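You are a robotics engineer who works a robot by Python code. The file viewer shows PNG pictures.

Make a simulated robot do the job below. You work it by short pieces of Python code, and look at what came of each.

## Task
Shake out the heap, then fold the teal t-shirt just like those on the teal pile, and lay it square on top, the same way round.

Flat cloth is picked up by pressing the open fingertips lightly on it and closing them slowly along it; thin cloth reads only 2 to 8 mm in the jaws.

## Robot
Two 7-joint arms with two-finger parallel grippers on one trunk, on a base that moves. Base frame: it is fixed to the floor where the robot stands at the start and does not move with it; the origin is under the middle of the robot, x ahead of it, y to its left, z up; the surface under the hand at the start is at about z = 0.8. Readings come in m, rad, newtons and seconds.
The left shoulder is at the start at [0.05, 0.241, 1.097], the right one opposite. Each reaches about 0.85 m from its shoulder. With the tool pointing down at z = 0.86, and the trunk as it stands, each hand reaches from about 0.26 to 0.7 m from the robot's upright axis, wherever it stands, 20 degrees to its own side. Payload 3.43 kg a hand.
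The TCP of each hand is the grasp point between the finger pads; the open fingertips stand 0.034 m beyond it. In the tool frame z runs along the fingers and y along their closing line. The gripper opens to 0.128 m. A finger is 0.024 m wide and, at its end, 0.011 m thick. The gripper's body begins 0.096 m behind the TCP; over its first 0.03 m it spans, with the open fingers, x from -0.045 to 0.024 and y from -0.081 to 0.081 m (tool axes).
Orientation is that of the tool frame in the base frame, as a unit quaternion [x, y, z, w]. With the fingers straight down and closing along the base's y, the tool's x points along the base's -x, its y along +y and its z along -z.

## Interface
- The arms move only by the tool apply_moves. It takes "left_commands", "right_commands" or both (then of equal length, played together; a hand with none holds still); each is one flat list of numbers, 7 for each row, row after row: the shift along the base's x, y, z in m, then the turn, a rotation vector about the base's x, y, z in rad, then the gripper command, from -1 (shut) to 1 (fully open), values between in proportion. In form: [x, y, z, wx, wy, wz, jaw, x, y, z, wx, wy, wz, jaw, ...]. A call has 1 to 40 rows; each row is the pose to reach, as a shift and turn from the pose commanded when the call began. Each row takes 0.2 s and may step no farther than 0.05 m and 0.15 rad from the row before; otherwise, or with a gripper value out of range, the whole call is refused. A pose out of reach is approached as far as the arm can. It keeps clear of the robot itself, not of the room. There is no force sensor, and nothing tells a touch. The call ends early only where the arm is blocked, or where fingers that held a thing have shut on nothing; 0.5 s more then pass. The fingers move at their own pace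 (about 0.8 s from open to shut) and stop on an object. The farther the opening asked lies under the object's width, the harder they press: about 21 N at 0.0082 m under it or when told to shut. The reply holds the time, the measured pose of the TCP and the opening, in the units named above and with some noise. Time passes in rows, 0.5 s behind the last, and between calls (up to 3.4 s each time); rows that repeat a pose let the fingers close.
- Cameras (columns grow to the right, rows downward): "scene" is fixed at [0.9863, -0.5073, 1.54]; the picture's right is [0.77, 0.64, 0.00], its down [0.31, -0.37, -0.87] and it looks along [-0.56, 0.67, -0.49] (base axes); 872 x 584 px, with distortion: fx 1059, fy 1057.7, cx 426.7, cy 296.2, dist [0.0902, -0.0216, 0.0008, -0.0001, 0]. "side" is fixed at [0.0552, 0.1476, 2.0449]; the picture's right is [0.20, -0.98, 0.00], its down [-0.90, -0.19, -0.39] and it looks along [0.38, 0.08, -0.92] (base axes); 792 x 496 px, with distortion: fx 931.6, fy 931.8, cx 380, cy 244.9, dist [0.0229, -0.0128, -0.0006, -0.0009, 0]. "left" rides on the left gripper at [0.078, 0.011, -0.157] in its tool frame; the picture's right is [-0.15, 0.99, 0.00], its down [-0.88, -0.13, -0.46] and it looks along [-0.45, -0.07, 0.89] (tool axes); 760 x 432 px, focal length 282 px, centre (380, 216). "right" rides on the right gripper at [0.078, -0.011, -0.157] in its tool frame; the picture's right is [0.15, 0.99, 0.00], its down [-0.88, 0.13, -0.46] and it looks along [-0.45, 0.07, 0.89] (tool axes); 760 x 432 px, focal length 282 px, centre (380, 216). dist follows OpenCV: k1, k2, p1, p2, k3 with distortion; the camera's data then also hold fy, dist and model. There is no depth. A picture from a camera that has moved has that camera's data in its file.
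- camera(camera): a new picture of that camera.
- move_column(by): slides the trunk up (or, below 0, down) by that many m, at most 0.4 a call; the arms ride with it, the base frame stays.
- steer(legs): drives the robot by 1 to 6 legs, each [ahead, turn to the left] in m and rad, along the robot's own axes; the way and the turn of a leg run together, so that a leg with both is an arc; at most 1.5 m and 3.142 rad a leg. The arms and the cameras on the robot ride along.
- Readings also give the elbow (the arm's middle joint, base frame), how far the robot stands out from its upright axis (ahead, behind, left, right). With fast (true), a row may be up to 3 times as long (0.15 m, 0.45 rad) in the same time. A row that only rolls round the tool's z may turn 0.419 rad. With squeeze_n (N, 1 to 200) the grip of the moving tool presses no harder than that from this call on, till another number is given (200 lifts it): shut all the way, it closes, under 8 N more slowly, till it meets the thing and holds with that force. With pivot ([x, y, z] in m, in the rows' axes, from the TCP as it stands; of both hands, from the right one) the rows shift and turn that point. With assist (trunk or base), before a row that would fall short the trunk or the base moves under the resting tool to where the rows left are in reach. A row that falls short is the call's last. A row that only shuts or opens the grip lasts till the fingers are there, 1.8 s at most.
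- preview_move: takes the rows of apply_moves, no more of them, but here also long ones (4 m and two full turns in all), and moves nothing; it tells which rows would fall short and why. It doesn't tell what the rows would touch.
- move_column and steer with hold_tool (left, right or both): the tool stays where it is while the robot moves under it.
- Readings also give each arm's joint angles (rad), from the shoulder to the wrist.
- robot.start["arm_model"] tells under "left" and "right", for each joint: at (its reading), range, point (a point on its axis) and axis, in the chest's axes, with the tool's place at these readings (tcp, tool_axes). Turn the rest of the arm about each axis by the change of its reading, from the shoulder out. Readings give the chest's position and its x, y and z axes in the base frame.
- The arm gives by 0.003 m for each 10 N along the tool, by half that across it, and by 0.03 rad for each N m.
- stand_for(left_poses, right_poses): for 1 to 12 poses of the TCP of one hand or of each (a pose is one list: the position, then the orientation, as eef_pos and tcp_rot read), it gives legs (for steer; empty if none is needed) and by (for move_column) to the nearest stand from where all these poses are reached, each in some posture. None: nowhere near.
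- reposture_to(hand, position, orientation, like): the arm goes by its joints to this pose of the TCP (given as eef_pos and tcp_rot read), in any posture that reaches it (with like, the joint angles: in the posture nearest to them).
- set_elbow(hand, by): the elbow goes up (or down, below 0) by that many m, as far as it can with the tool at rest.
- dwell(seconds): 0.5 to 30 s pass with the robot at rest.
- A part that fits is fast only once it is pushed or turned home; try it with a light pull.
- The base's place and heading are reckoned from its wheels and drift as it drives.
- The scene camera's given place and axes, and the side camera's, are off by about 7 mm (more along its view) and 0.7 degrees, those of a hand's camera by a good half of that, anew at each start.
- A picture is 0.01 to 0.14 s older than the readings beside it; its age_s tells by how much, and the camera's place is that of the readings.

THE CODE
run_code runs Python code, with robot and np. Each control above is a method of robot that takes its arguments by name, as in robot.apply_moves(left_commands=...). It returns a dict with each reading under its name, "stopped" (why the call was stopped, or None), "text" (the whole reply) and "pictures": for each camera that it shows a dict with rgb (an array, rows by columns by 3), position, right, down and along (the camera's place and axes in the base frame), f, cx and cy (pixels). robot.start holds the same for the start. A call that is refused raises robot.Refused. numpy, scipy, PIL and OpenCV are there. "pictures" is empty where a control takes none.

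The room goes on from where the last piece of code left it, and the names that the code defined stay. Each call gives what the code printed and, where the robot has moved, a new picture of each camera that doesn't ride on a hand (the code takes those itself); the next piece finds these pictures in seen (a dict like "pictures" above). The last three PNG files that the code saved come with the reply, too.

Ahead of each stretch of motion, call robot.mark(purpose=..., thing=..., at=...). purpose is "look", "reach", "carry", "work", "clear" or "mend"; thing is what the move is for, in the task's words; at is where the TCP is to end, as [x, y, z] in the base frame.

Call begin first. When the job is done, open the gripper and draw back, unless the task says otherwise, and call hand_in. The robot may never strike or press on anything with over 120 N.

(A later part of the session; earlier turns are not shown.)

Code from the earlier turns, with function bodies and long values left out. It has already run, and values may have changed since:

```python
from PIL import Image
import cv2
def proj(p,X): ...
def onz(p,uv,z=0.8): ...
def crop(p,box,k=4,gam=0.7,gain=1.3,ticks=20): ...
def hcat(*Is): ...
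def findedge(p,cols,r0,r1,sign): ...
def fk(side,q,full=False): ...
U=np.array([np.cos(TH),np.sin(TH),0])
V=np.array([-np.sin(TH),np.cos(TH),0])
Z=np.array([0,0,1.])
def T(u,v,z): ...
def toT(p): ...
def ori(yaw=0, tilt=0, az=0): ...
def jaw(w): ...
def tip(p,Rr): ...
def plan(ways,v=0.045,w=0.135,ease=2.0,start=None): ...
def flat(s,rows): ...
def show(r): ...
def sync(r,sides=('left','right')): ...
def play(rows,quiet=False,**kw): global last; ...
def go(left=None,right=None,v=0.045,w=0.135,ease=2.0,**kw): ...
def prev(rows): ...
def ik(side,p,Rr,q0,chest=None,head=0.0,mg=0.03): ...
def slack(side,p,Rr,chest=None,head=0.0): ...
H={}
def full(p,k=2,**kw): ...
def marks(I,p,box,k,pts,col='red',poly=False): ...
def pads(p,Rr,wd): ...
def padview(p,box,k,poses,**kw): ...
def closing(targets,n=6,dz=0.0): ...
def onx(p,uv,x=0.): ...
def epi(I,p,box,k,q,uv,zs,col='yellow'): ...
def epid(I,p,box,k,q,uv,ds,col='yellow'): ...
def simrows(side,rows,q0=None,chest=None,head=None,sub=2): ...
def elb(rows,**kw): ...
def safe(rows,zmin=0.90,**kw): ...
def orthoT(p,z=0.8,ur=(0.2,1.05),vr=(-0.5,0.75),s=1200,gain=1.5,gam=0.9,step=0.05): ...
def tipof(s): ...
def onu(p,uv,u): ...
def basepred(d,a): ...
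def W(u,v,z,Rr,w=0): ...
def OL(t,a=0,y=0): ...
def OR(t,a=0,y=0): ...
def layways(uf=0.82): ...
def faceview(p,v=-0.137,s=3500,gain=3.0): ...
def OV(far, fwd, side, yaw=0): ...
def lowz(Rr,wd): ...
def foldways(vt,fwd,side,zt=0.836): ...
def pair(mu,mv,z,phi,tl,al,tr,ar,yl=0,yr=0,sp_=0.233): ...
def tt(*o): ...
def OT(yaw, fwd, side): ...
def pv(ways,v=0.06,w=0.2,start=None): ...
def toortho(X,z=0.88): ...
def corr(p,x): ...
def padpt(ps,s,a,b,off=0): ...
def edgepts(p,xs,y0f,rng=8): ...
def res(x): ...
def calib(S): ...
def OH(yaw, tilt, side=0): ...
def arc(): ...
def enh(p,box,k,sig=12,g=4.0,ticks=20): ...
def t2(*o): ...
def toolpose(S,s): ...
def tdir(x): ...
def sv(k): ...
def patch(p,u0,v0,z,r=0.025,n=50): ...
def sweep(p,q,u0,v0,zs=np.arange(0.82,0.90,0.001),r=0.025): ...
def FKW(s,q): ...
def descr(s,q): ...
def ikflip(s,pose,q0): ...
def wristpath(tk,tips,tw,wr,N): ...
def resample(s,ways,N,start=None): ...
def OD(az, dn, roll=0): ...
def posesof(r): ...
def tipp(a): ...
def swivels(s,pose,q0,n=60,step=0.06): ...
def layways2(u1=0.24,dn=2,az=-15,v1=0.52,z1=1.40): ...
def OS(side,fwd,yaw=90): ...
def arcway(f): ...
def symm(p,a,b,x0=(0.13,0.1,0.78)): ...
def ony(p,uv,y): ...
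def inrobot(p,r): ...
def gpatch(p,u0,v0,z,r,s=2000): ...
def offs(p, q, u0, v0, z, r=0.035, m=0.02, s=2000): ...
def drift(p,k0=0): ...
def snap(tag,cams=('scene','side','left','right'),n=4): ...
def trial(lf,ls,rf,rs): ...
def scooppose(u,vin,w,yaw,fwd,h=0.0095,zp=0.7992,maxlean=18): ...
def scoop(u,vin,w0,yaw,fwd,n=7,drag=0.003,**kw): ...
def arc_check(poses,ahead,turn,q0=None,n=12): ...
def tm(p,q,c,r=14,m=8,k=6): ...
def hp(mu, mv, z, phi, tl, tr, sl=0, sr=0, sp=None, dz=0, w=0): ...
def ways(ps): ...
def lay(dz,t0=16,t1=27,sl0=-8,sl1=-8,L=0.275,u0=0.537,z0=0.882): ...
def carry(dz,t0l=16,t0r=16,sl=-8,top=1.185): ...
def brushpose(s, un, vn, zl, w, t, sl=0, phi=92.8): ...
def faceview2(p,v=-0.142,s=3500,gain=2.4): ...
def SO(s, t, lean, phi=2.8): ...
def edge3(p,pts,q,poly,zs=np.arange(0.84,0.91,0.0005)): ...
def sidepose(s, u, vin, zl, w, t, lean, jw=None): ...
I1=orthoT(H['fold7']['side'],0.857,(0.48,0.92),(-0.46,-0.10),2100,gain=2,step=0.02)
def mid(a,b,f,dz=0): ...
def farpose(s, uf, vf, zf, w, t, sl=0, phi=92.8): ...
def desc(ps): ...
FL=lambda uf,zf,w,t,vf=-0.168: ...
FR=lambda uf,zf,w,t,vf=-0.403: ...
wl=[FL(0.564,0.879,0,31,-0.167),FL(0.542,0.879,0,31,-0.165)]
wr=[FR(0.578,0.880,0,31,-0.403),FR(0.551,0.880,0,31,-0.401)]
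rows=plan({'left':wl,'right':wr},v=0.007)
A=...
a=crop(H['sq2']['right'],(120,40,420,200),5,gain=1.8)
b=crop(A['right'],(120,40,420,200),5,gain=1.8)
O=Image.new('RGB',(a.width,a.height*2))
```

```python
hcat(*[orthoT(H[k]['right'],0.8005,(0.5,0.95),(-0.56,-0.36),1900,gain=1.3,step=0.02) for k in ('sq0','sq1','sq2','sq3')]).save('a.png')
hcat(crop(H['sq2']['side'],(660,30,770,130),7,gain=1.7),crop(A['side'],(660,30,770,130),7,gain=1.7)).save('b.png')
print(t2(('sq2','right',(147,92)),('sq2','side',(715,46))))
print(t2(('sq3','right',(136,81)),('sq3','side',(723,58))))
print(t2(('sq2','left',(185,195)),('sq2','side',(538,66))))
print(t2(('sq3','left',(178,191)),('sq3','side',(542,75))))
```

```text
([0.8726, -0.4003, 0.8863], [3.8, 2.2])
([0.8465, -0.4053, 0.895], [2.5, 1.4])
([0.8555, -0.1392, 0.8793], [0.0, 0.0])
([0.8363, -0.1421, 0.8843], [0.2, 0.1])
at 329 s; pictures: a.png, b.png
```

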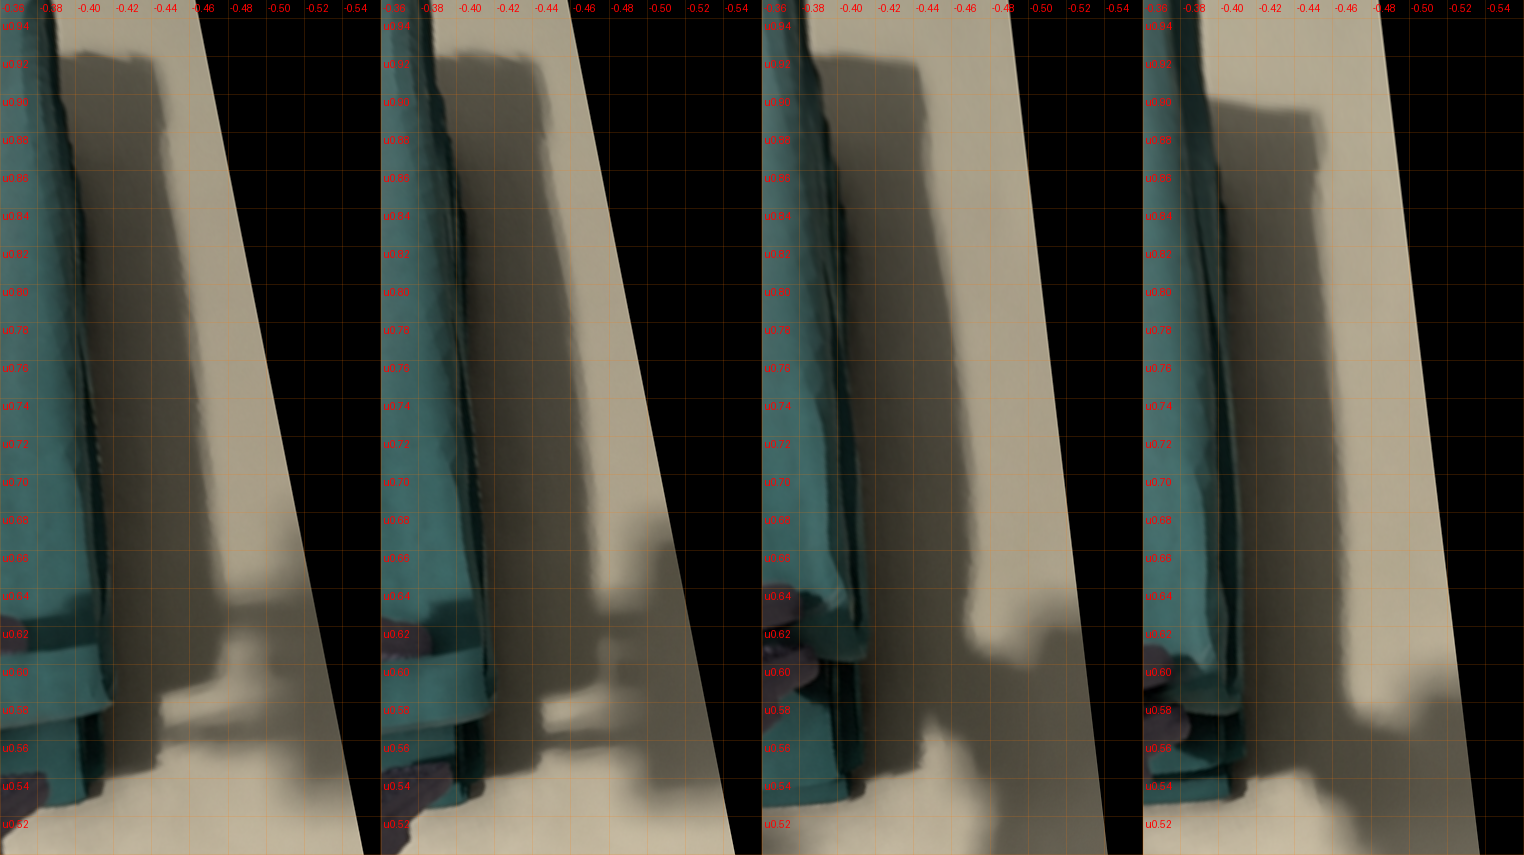

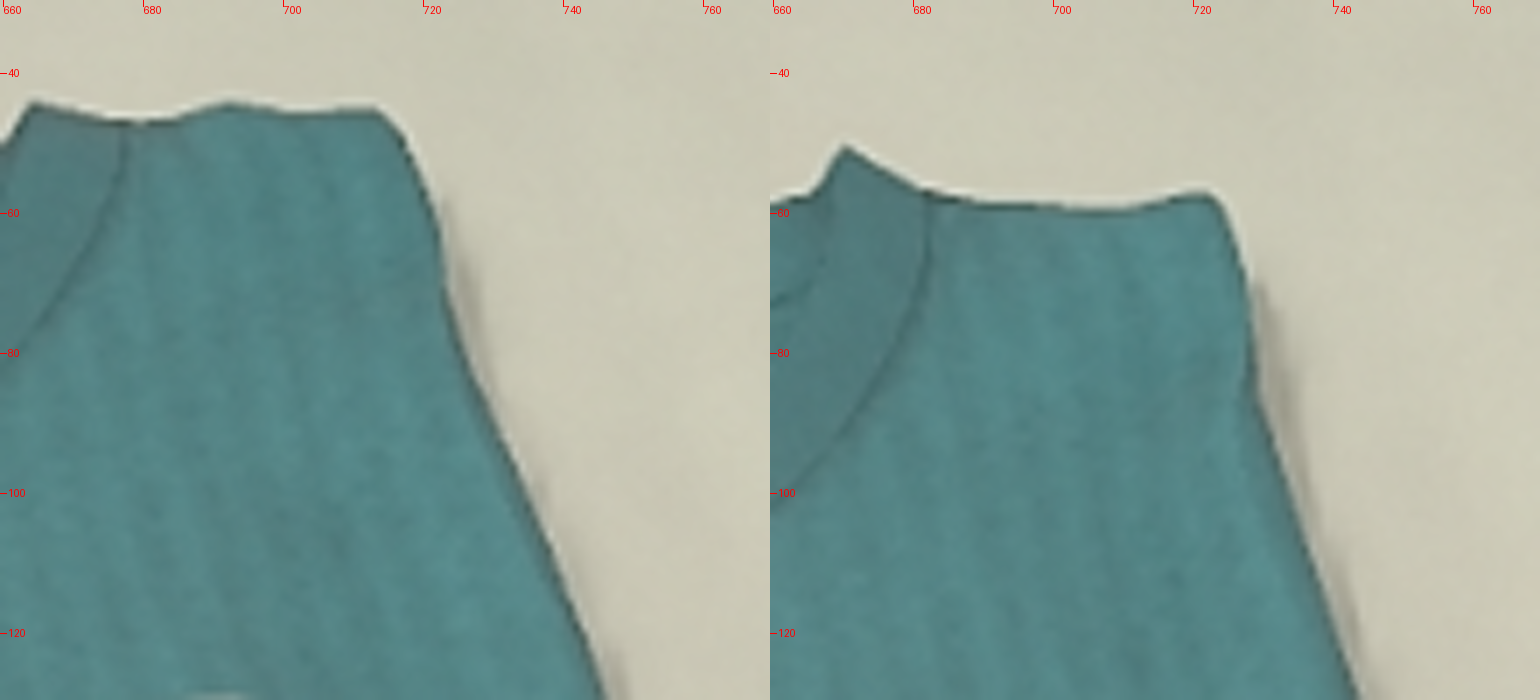

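```python
seq=[(0.8775,0.008,31,0.0),(0.876,0.008,30,0.013),(0.876,0.013,28,0.020),(0.8765,0.020,25,0.028),(0.8775,0.028,22,0.036),(0.879,0.036,19,0.04),(0.8805,0.04,17,0.04)]
L_=[];R_=[]
for i,(zf,w_,t,c_) in enumerate(seq):
    du=-0.0007*i
    a=list(FL(0.542+du,zf,w_,t,-0.165)); b=list(FR(0.551+du,zf+0.001,w_,t,-0.401)); a[2]=b[2]=c_
    L_.append(a);R_.append(b); print(desc((a[0],a[1],w_)))
rows={'left':L_,'right':R_}
if safe(rows):
    robot.mark(purpose='clear',thing='folded teal t-shirt on the pile',at=R_[-1][0].tolist())
    play(rows)
    A=snap('sq4')
    hcat(crop(A['left'],(310,110,450,240),6,gain=1.8),crop(A['right'],(310,110,450,240),6,gain=1.6)).save('a.png')
    hcat(full(A['left'],1.2),full(A['right'],1.2)).save('b.png')
    hcat(I1,orthoT(A['side'],0.875,(0.48,0.92),(-0.46,-0.10),2100,gain=2,step=0.02)).save('c.png')
```

```text
('near pad', [0.5352, -0.165, 0.8734], 'low 0.8675', 'far pad', [0.542, -0.165, 0.8775])
('near pad', [0.5344, -0.165, 0.872], 'low 0.8663', 'far pad', [0.5414, -0.165, 0.876])
('near pad', [0.5292, -0.165, 0.8699], 'low 0.8645', 'far pad', [0.5406, -0.165, 0.876])
('near pad', [0.5218, -0.165, 0.8681], 'low 0.8633', 'far pad', [0.54, -0.165, 0.8765])
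('near pad', [0.5132, -0.165, 0.867], 'low 0.8627', 'far pad', [0.5392, -0.165, 0.8774])
('near pad', [0.5045, -0.165, 0.8673], 'low 0.8636', 'far pad', [0.5385, -0.165, 0.879])
('near pad', [0.4996, -0.165, 0.8688], 'low 0.8655', 'far pad', [0.5378, -0.165, 0.8805])
left elbow zmin 1.219 wrist zmin 1.107 elbow end [0.45  0.23  1.219] err 0.0003 q [ 2.   -0.11 -1.84  1.63 -1.44  1.35  0.32]
right elbow zmin 1.108 wrist zmin 1.108 elbow end [ 0.311 -0.492  1.122] err 0.0003 q [ 1.81  1.24 -1.72  2.01  1.54 -1.34 -1.09]
7 rows: every row is in reach
t=330.7 stopped=None
 left: [0.5331, -0.0389, 0.907] T[ 0.5084 -0.1651  0.907 ] err [-0.0004  0.0001 -0.0002] 0.003 w=0.0395 q=[1.997, -0.105, -1.843, 1.634, -1.436, 1.351, 0.325]
 right: [0.5996, -0.2681, 0.9085] T[ 0.5182 -0.4036  0.9085] err [0.0004 0.     0.0003] 0.007 w=0.0403 q=[1.799, 1.23, -1.71, 2.007, 1.529, -1.346, -1.084]
 chest [0.1256, 0.0298, 1.0963] base [0.1281, 0.0311, 0.033]
at 331 s; pictures: scene, side, a.png, b.png, c.png
```

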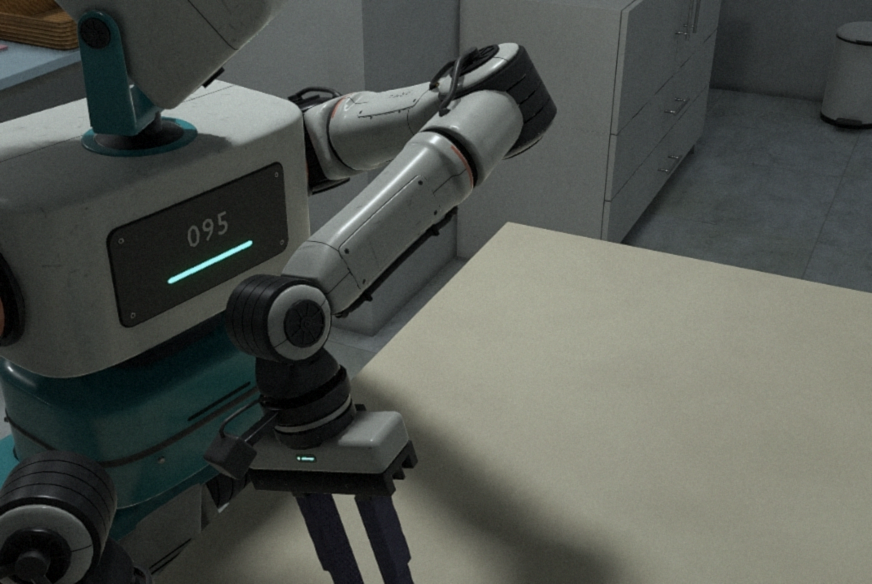

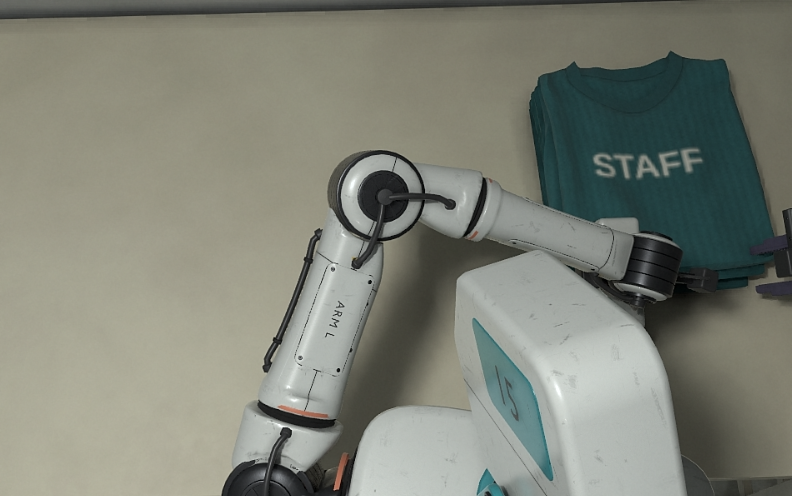

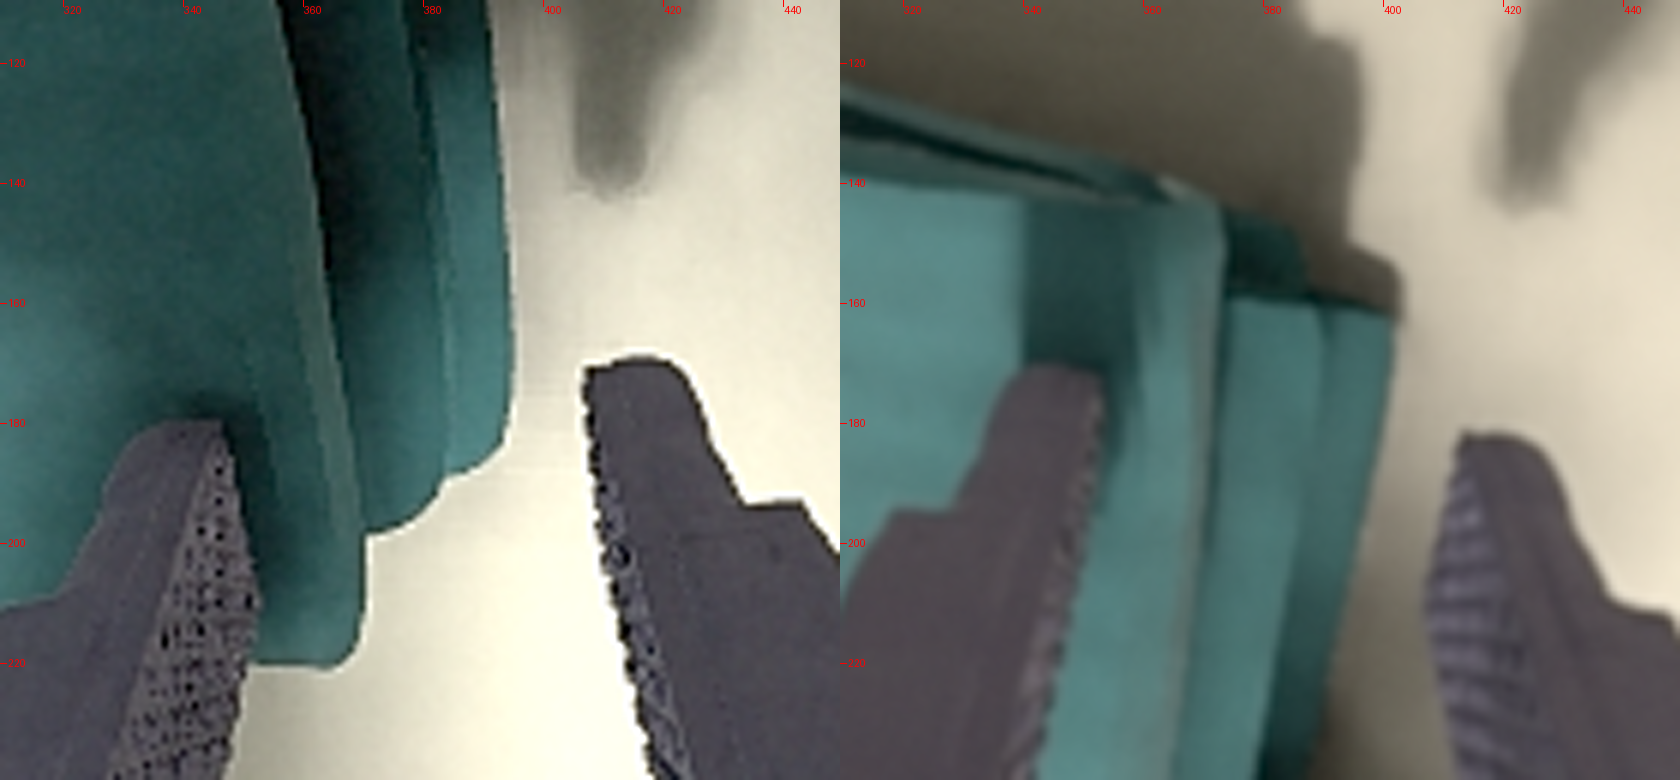

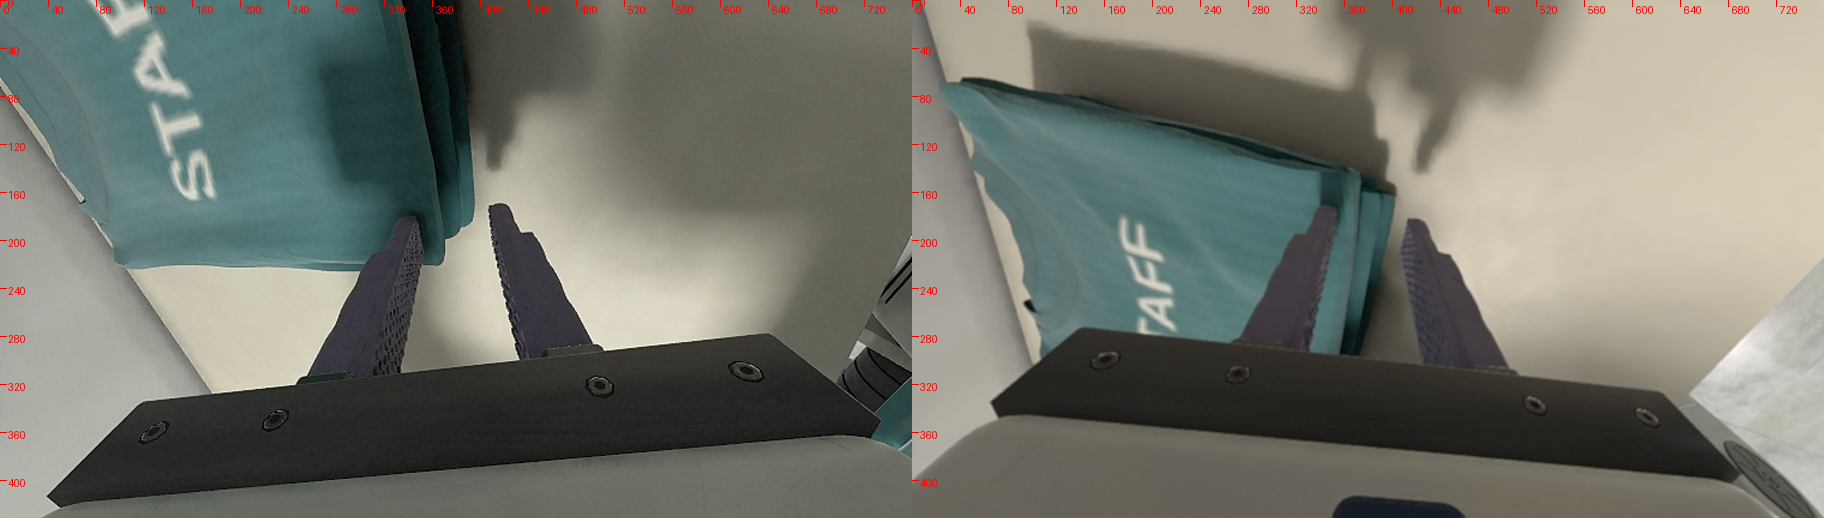

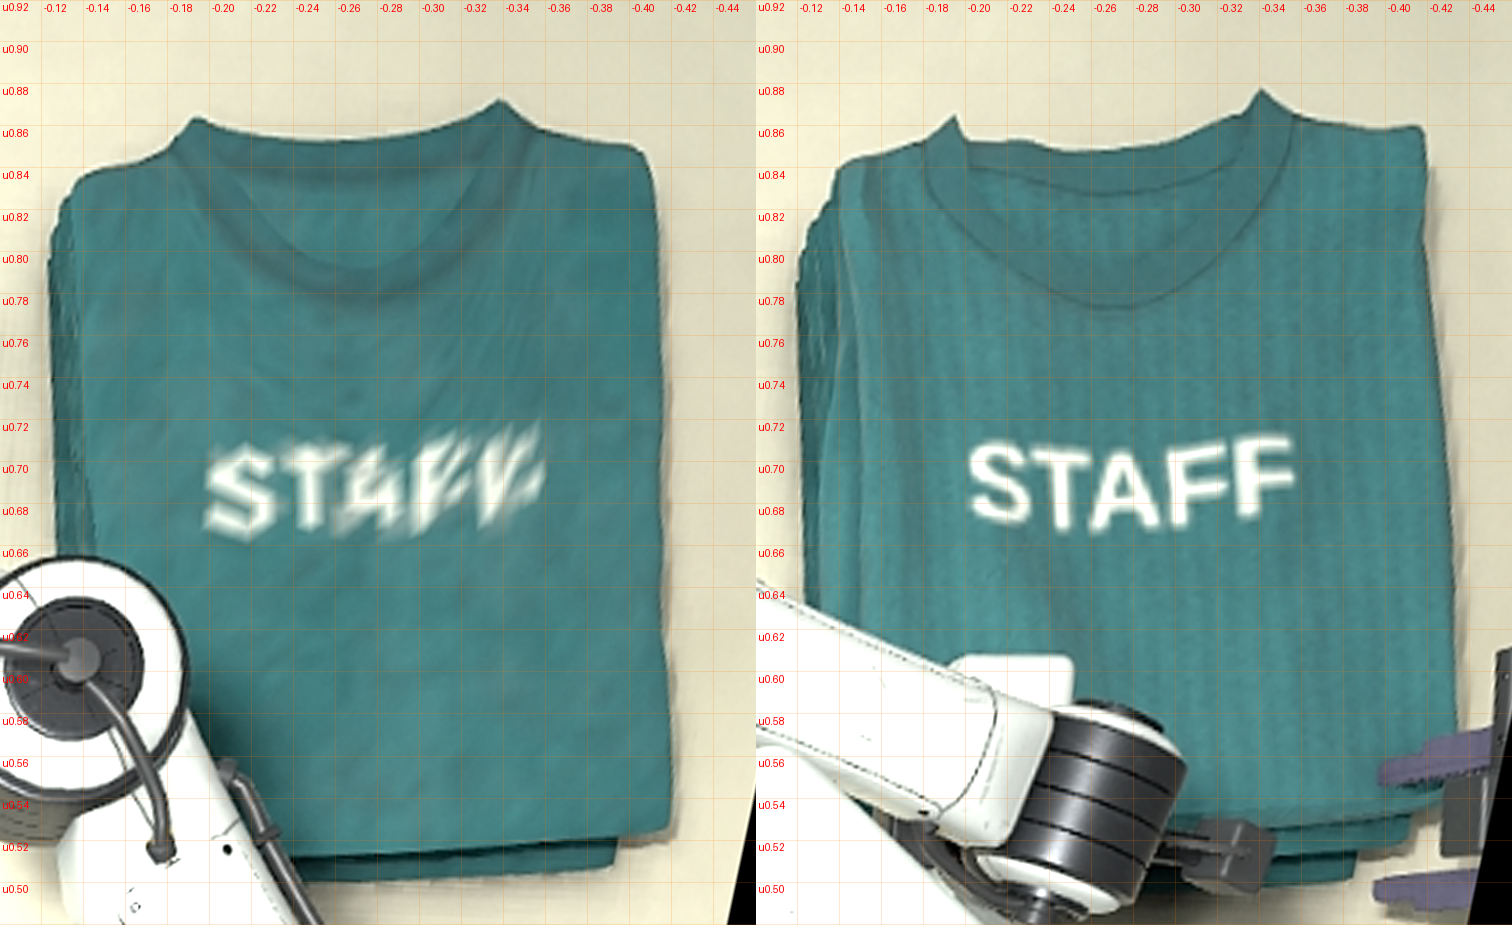

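```python
endL=W(0.53,0.07,1.0,FL(0.5,0.9,0.04,0)[1],0.128); endR=W(0.55,-0.50,1.0,FR(0.5,0.9,0.04,4)[1],0.128)
wl1=[FL(0.525,0.881,0.04,15,-0.165),FL(0.508,0.884,0.04,12,-0.165)]
wr1=[FR(0.535,0.882,0.04,15,-0.401),FR(0.519,0.885,0.04,12,-0.401)]
r1=plan({'left':wl1,'right':wr1},v=0.009,ease=1)
st={s:r1[s][-1] for s in r1}
r2=plan({'left':[FL(0.503,0.925,0.05,9,-0.155),endL],'right':[FR(0.514,0.925,0.05,9,-0.408),endR]},start=st,ease=2.5)
rows={s:r1[s]+r2[s] for s in r1}
for a,b in zip(rows['left'],rows['right']): print(desc(a)[2:],desc(b)[2:])
if safe(rows):
    robot.mark(purpose='clear',thing='folded teal t-shirt on the pile',at=endR[0].tolist())
    play(rows)
    A=snap('fin0')
    full(A['right'],2).save('a.png')
    crop(A['side'],(500,20,792,320),4,gain=2).save('b.png')
    hcat(I1,orthoT(A['side'],0.88,(0.48,0.92),(-0.46,-0.10),2100,gain=2,step=0.02)).save('c.png')
```

```text
('low 0.8666', 'far pad', [0.5303, -0.165, 0.8806]) ('low 0.8677', 'far pad', [0.5398, -0.401, 0.8816])
('low 0.8682', 'far pad', [0.5227, -0.165, 0.8812]) ('low 0.8693', 'far pad', [0.5329, -0.401, 0.8822])
('low 0.8705', 'far pad', [0.5153, -0.165, 0.8823]) ('low 0.8715', 'far pad', [0.5259, -0.401, 0.8833])
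('low 0.8733', 'far pad', [0.508, -0.165, 0.884]) ('low 0.8744', 'far pad', [0.519, -0.401, 0.885])
('low 0.8889', 'far pad', [0.5051, -0.1625, 0.8994]) ('low 0.8896', 'far pad', [0.5165, -0.403, 0.8999])
('low 0.9196', 'far pad', [0.5046, -0.1529, 0.9292]) ('low 0.9195', 'far pad', [0.5148, -0.4096, 0.9293])
('low 0.9489', 'far pad', [0.5193, -0.1261, 0.9584]) ('low 0.9480', 'far pad', [0.5246, -0.4242, 0.9589])
('low 0.9688', 'far pad', [0.5343, -0.0917, 0.977]) ('low 0.9671', 'far pad', [0.5384, -0.4382, 0.9784])
('low 0.9823', 'far pad', [0.549, -0.0544, 0.9889]) ('low 0.9797', 'far pad', [0.5544, -0.452, 0.991])
('low 0.9913', 'far pad', [0.5634, -0.016, 0.996]) ('low 0.9879', 'far pad', [0.5716, -0.4654, 0.9988])
('low 0.9969', 'far pad', [0.5775, 0.023, 0.9995]) ('low 0.9926', 'far pad', [0.5901, -0.4786, 1.0031])
('low 0.9993', 'far pad', [0.5885, 0.0543, 1.0002]) ('low 0.9944', 'far pad', [0.6056, -0.4892, 1.0044])
('low 1.0000', 'far pad', [0.594, 0.07, 1.0]) ('low 0.9948', 'far pad', [0.6136, -0.4944, 1.0045])
left elbow zmin 1.217 wrist zmin 1.135 elbow end [0.377 0.465 1.221] err 0.0003 q [ 2.1   0.7  -1.62  1.93 -1.09  1.7  -0.12]
right elbow zmin 1.121 wrist zmin 1.136 elbow end [ 0.366 -0.45   1.171] err 0.0003 q [ 1.98  0.98 -1.64  1.32  1.72 -1.82 -1.51]
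13 rows: every row is in reach
t=333.7 stopped=None
 left: [0.4974, 0.1942, 1.0343] T[0.5294 0.0698 1.0343] err [-0.0005 -0.0004  0.0003] 0.004 w=0.1277 q=[2.105, 0.709, -1.627, 1.929, -1.084, 1.698, -0.122]
 right: [0.651, -0.3552, 1.0339] T[ 0.5473 -0.5004  1.0339] err [-0.0003 -0.0003 -0.    ] 0.004 w=0.1281 q=[1.981, 0.979, -1.635, 1.319, 1.724, -1.82, -1.51]
 chest [0.1257, 0.0298, 1.0968] base [0.1281, 0.0311, 0.033]
at 334 s; pictures: scene, side, a.png, b.png, c.png
```

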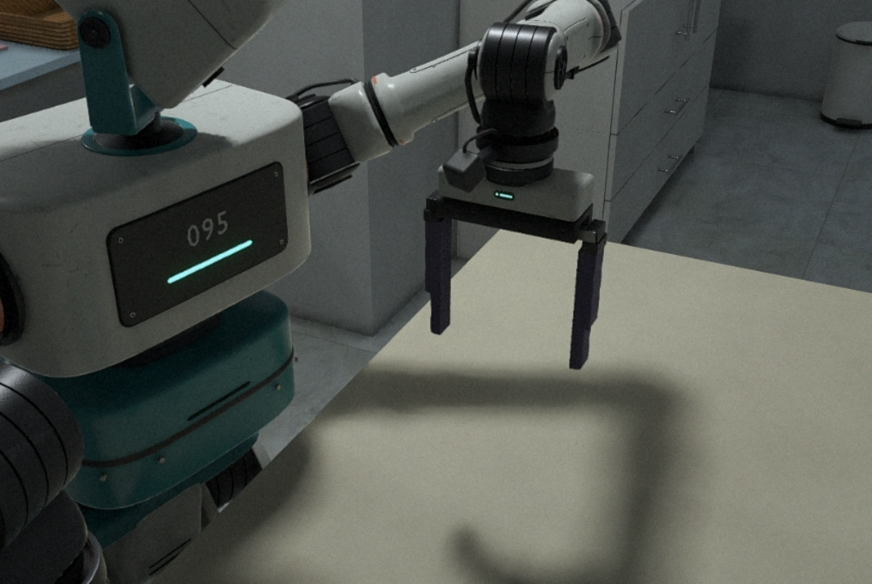

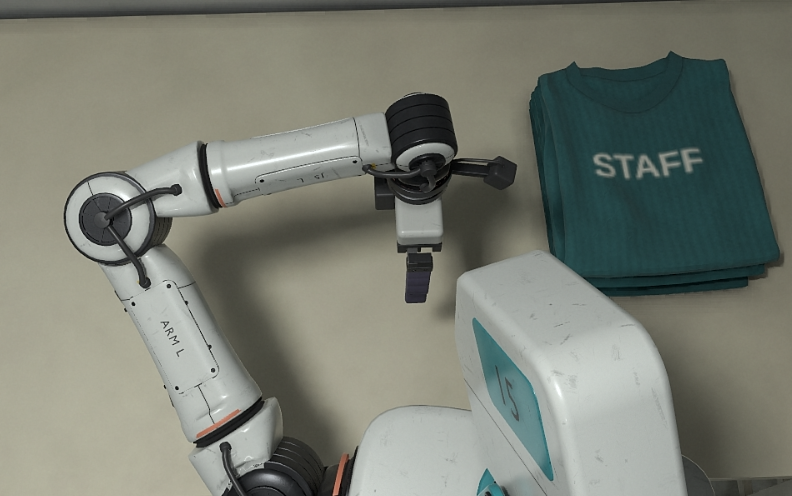

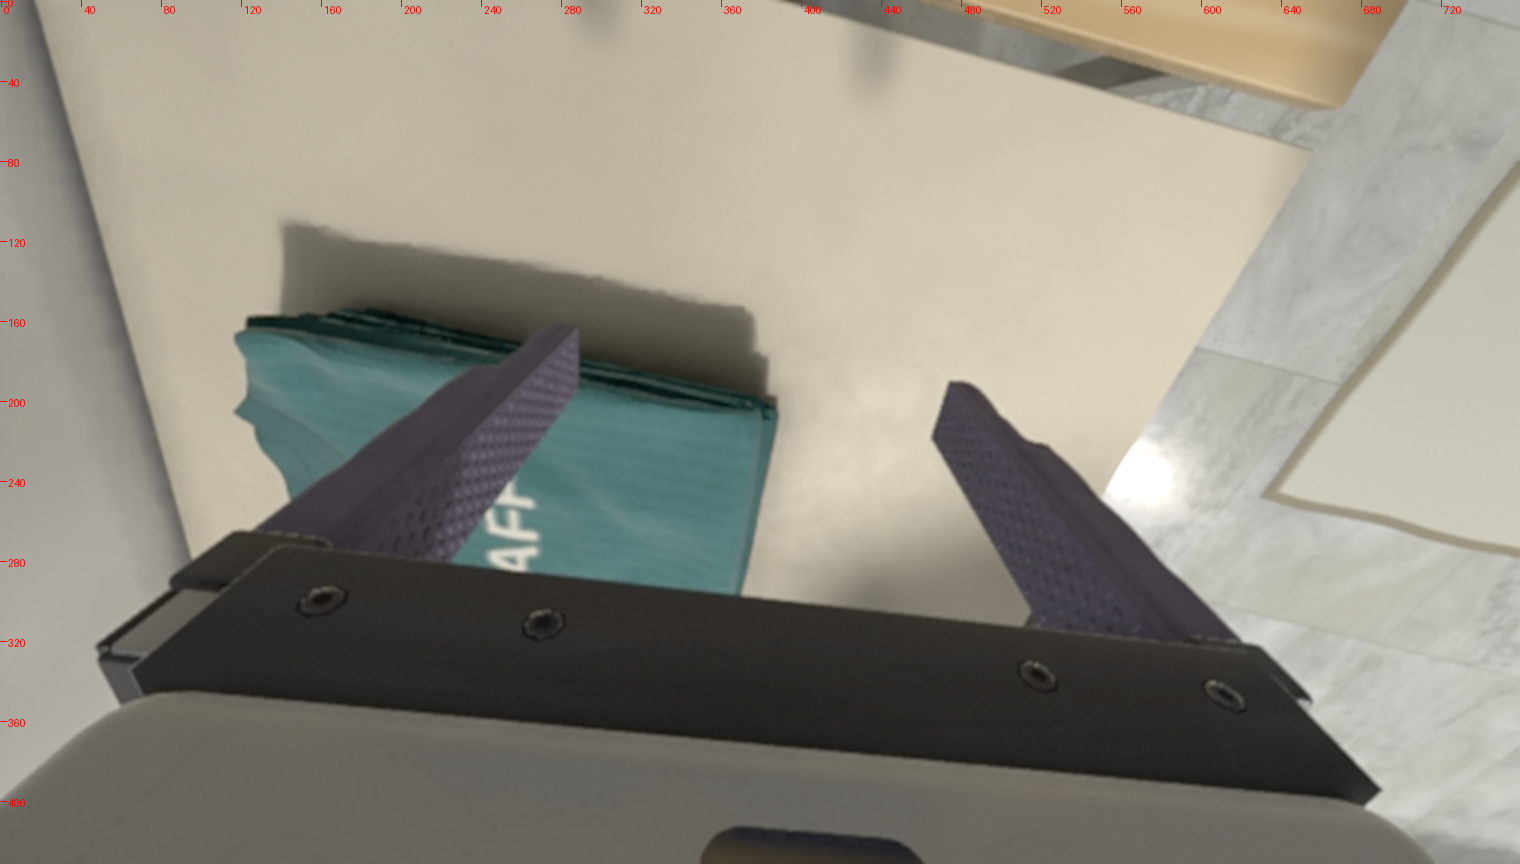

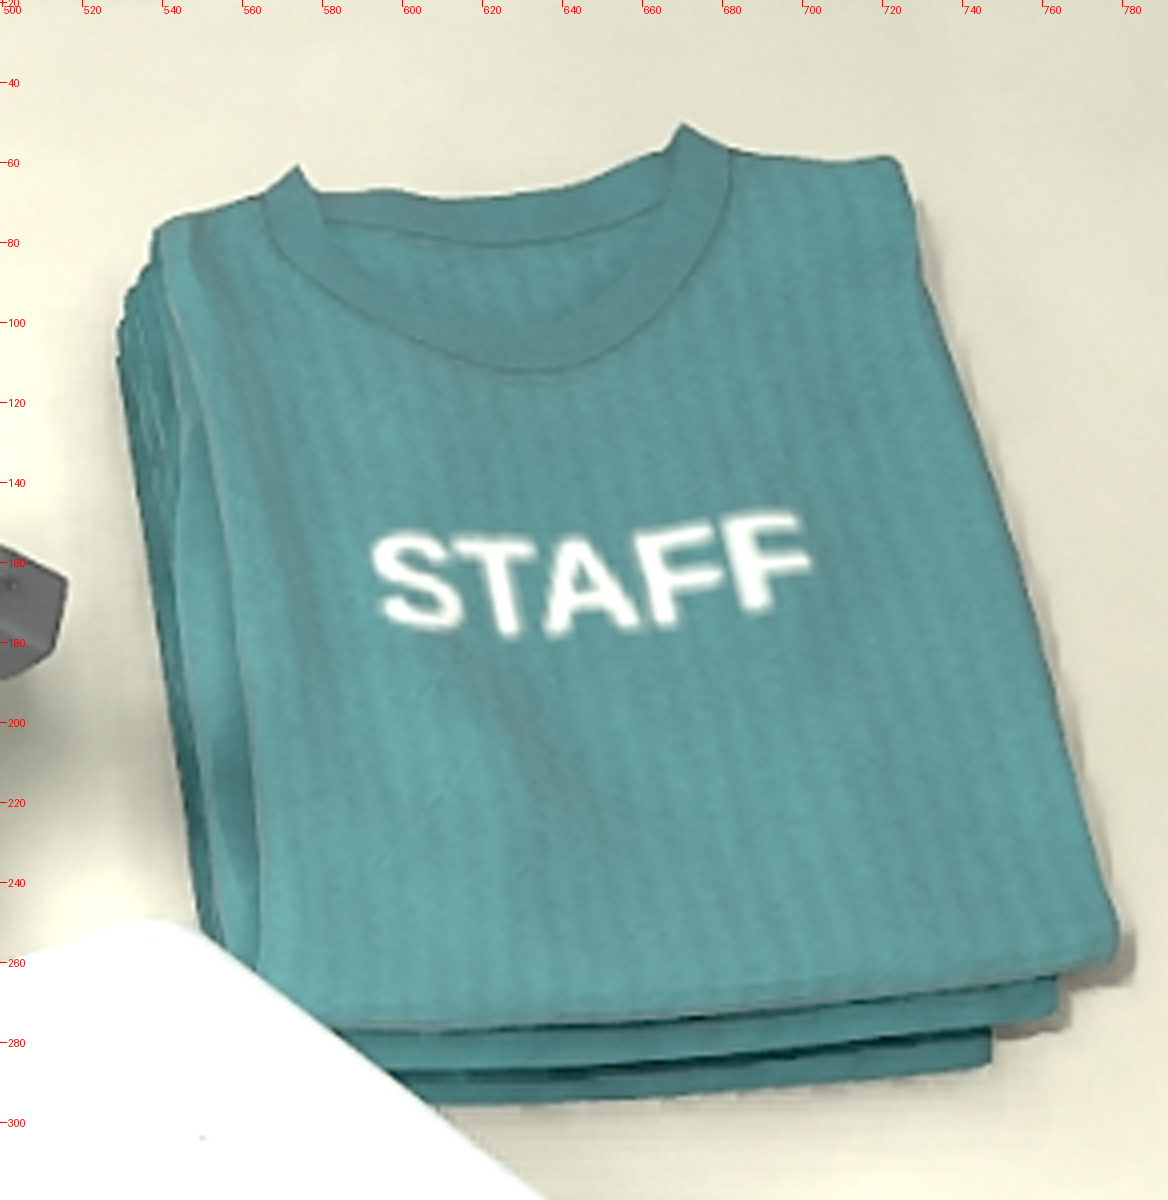

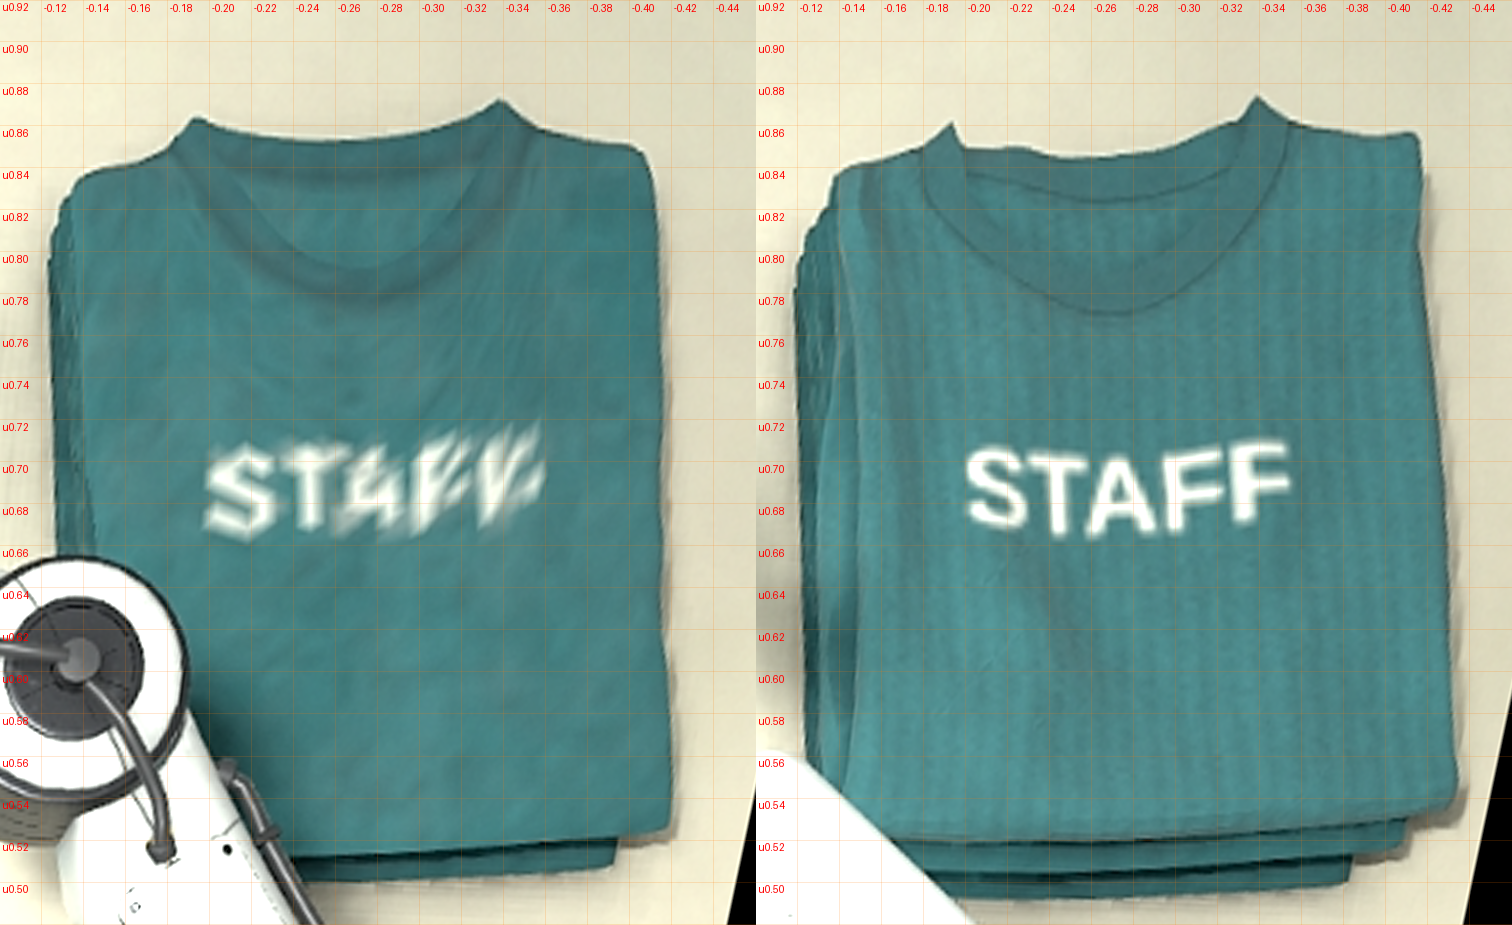

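```python
A=snap('fin1')
print('far R',t2(('fin1','right',(117,168)),('fin1','side',(723,59))))
print('near R',t2(('fin1','right',(379,205)),('fin1','side',(778,258))))
print('pile near R',t2(('fin1','right',(387,205)),('fin1','side',(764,272))))
for n,uv in (('far L',(541,75)),('fold mid',(660,275)),('print',(647,164))): print(n,toT(onz(A['side'],uv,0.88)))
print('change between stills',np.abs(A['side']['rgb'][40:300,525:785].astype(float)-H['fin0']['side']['rgb'][40:300,525:785]).mean())
crop(A['right'],(100,100,410,300),5,gain=1.9).save('a.png')
full(A['left'],1.6).save('b.png')
k0=[k for k in H if isinstance(H[k],dict) and 'side' in H[k]][0]
hcat(full(H[k0]['side'],1.1),full(A['side'],1.1)).save('c.png'); print(k0)
```

```text
far R ([0.847, -0.4074, 0.8944], [0.3, 0.2])
near R ([0.5425, -0.4329, 0.8732], [1.9, 1.8])
pile near R ([0.5323, -0.4227, 0.8458], [1.1, 1.1])
far L [ 0.8393 -0.1418  0.88  ]
fold mid [ 0.5194 -0.2677  0.88  ]
print [ 0.6867 -0.2755  0.88  ]
change between stills 0.4531829388560158
pre1
at 334 s; pictures: a.png, b.png, c.png
```

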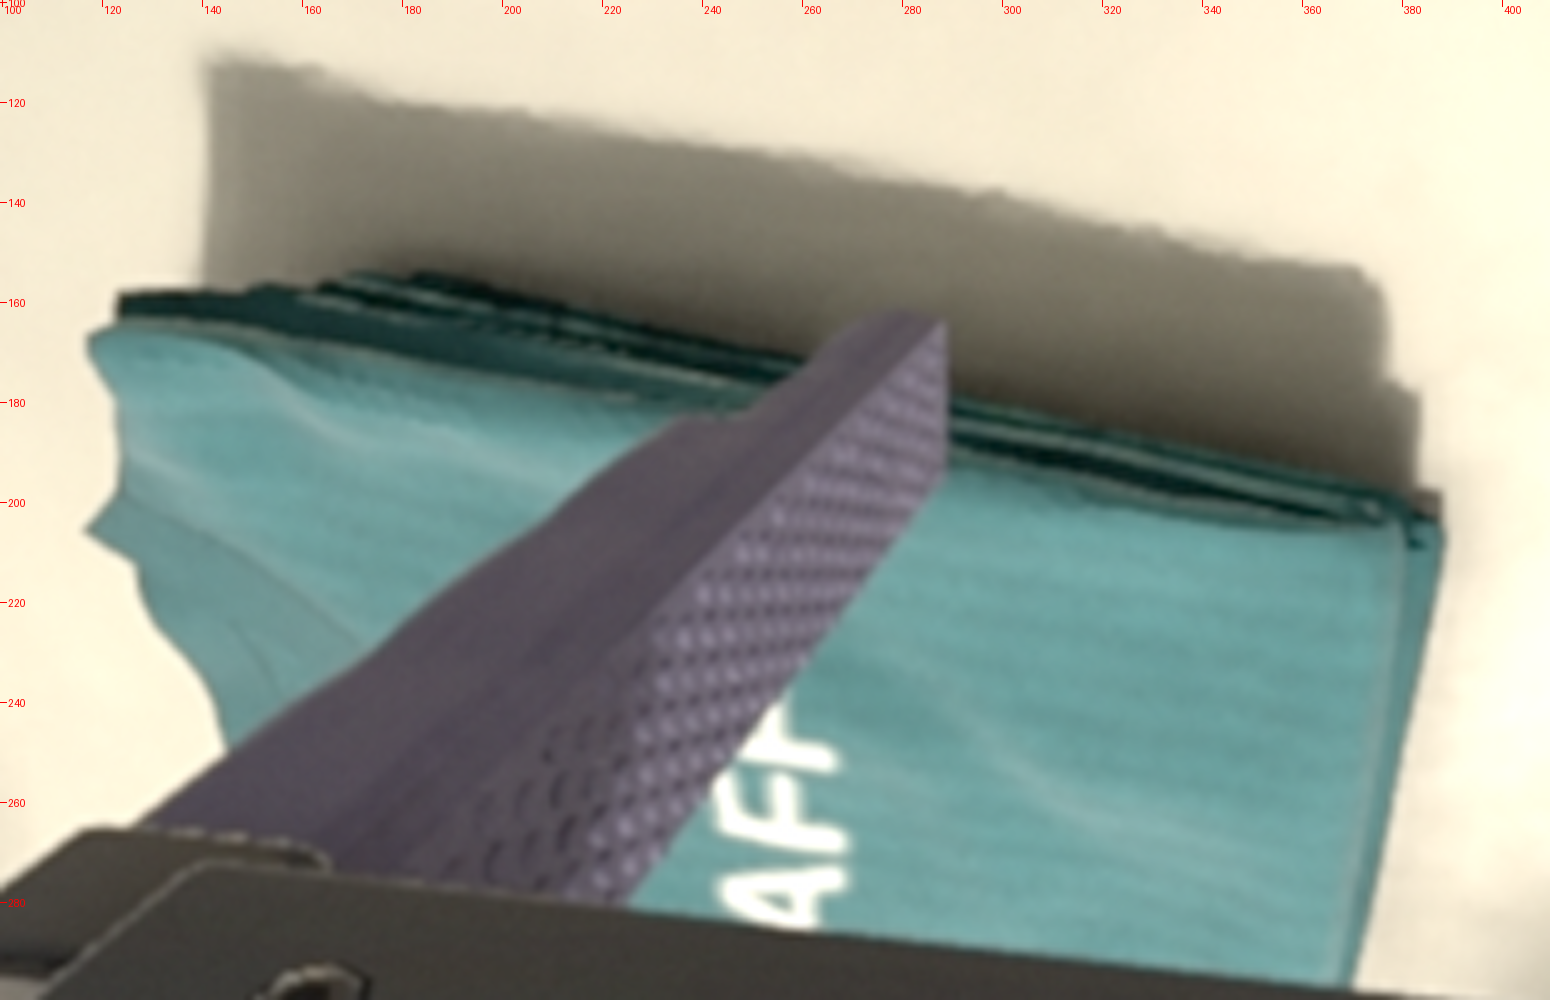

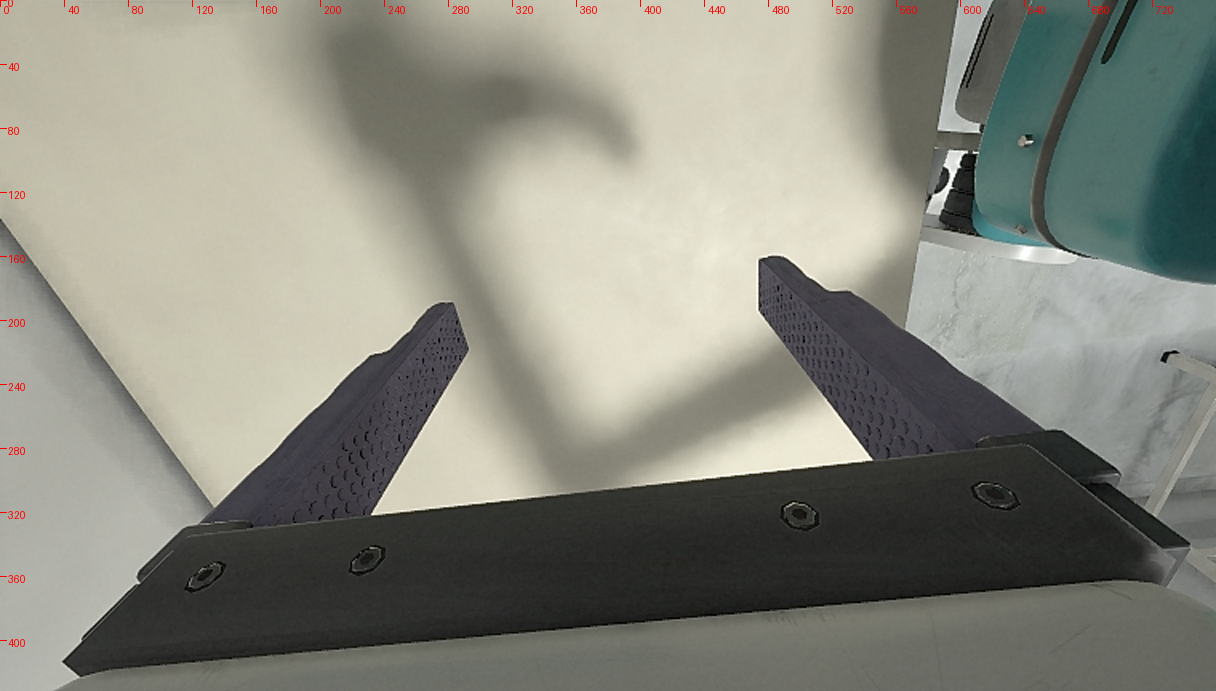

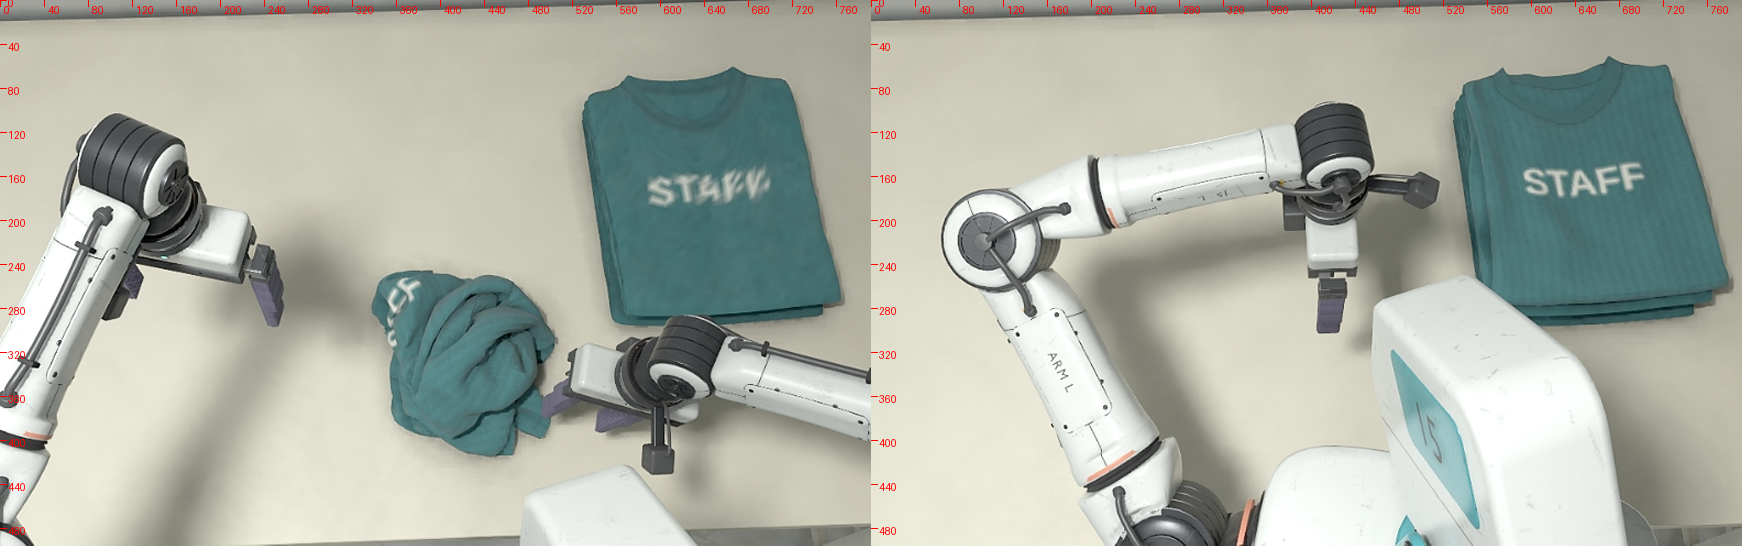

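```python
hcat(crop(H['sq4']['right'],(10,50,170,130),5,gain=2.4,ticks=10),crop(A['right'],(105,140,205,220),8,gain=2.4,ticks=10)).save('a.png')
print('collar tip R',t2(('fin1','right',(116,205)),('fin1','side',(670,50))))
print('hem corner R',t2(('sq4','right',(42,65)),('fin1','right',(123,158))))
print('shoulder R',t2(('sq4','right',(23,73)),('fin1','right',(117,168))))
# plane sweep of the top surface: right hand camera (two poses) against the side camera
def orth(p,z,ur,vr,s=1500):
    us=np.arange(ur[1],ur[0],-1/s); vs=np.arange(vr[1],vr[0],-1/s)
    Uu,Vv=np.meshgrid(us,vs,indexing='ij'); X=Uu[...,None]*U+Vv[...,None]*V+z*Z
    uv=proj(p,X).astype(np.float32); return cv2.remap(np.asarray(p['rgb'],np.float32).mean(2),uv[...,0],uv[...,1],cv2.INTER_CUBIC)
def best(a,b,ur,vr):
    o=[]
    for z in np.arange(0.85,0.91,0.001):
        x=orth(a,z,ur,vr);y=orth(b,z,ur,vr)
        x=cv2.GaussianBlur(x,(0,0),2)-cv2.GaussianBlur(x,(0,0),10);y=cv2.GaussianBlur(y,(0,0),2)-cv2.GaussianBlur(y,(0,0),10)
        o.append((np.corrcoef(x.ravel(),y.ravel())[0,1],z))
    return np.round(max(o),3)
print('print S',best(H['sq4']['left'],A['side'],(0.66,0.72),(-0.26,-0.19)))
print('print F',best(H['sq4']['right'],A['side'],(0.66,0.72),(-0.36,-0.29)))
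print('before drag S',best(H['sq0']['left'],H['sq0']['side'],(0.695,0.745),(-0.26,-0.19)),'F',best(H['sq0']['right'],H['sq0']['side'],(0.695,0.75),(-0.36,-0.29)))
print('collar tip L',t2(('sq4','left',(66,167)),('fin1','side',(574,61))))
crop(H['sq4']['left'],(0,40,240,240),5,gain=1.6).save('b.png')
```

```text
collar tip R ([0.8794, -0.3407, 0.8739], [0.2, 0.1])
hem corner R ([0.8631, -0.4083, 0.8685], [0.2, 0.1])
shoulder R ([0.8556, -0.4027, 0.8863], [0.0, 0.0])
print S [0.686 0.889]
print F [0.665 0.881]
before drag S [0.84 0.89] F [0.627 0.883]
collar tip L ([0.8709, -0.197, 0.8659], [0.1, 0.0])
at 334 s; pictures: a.png, b.png
```

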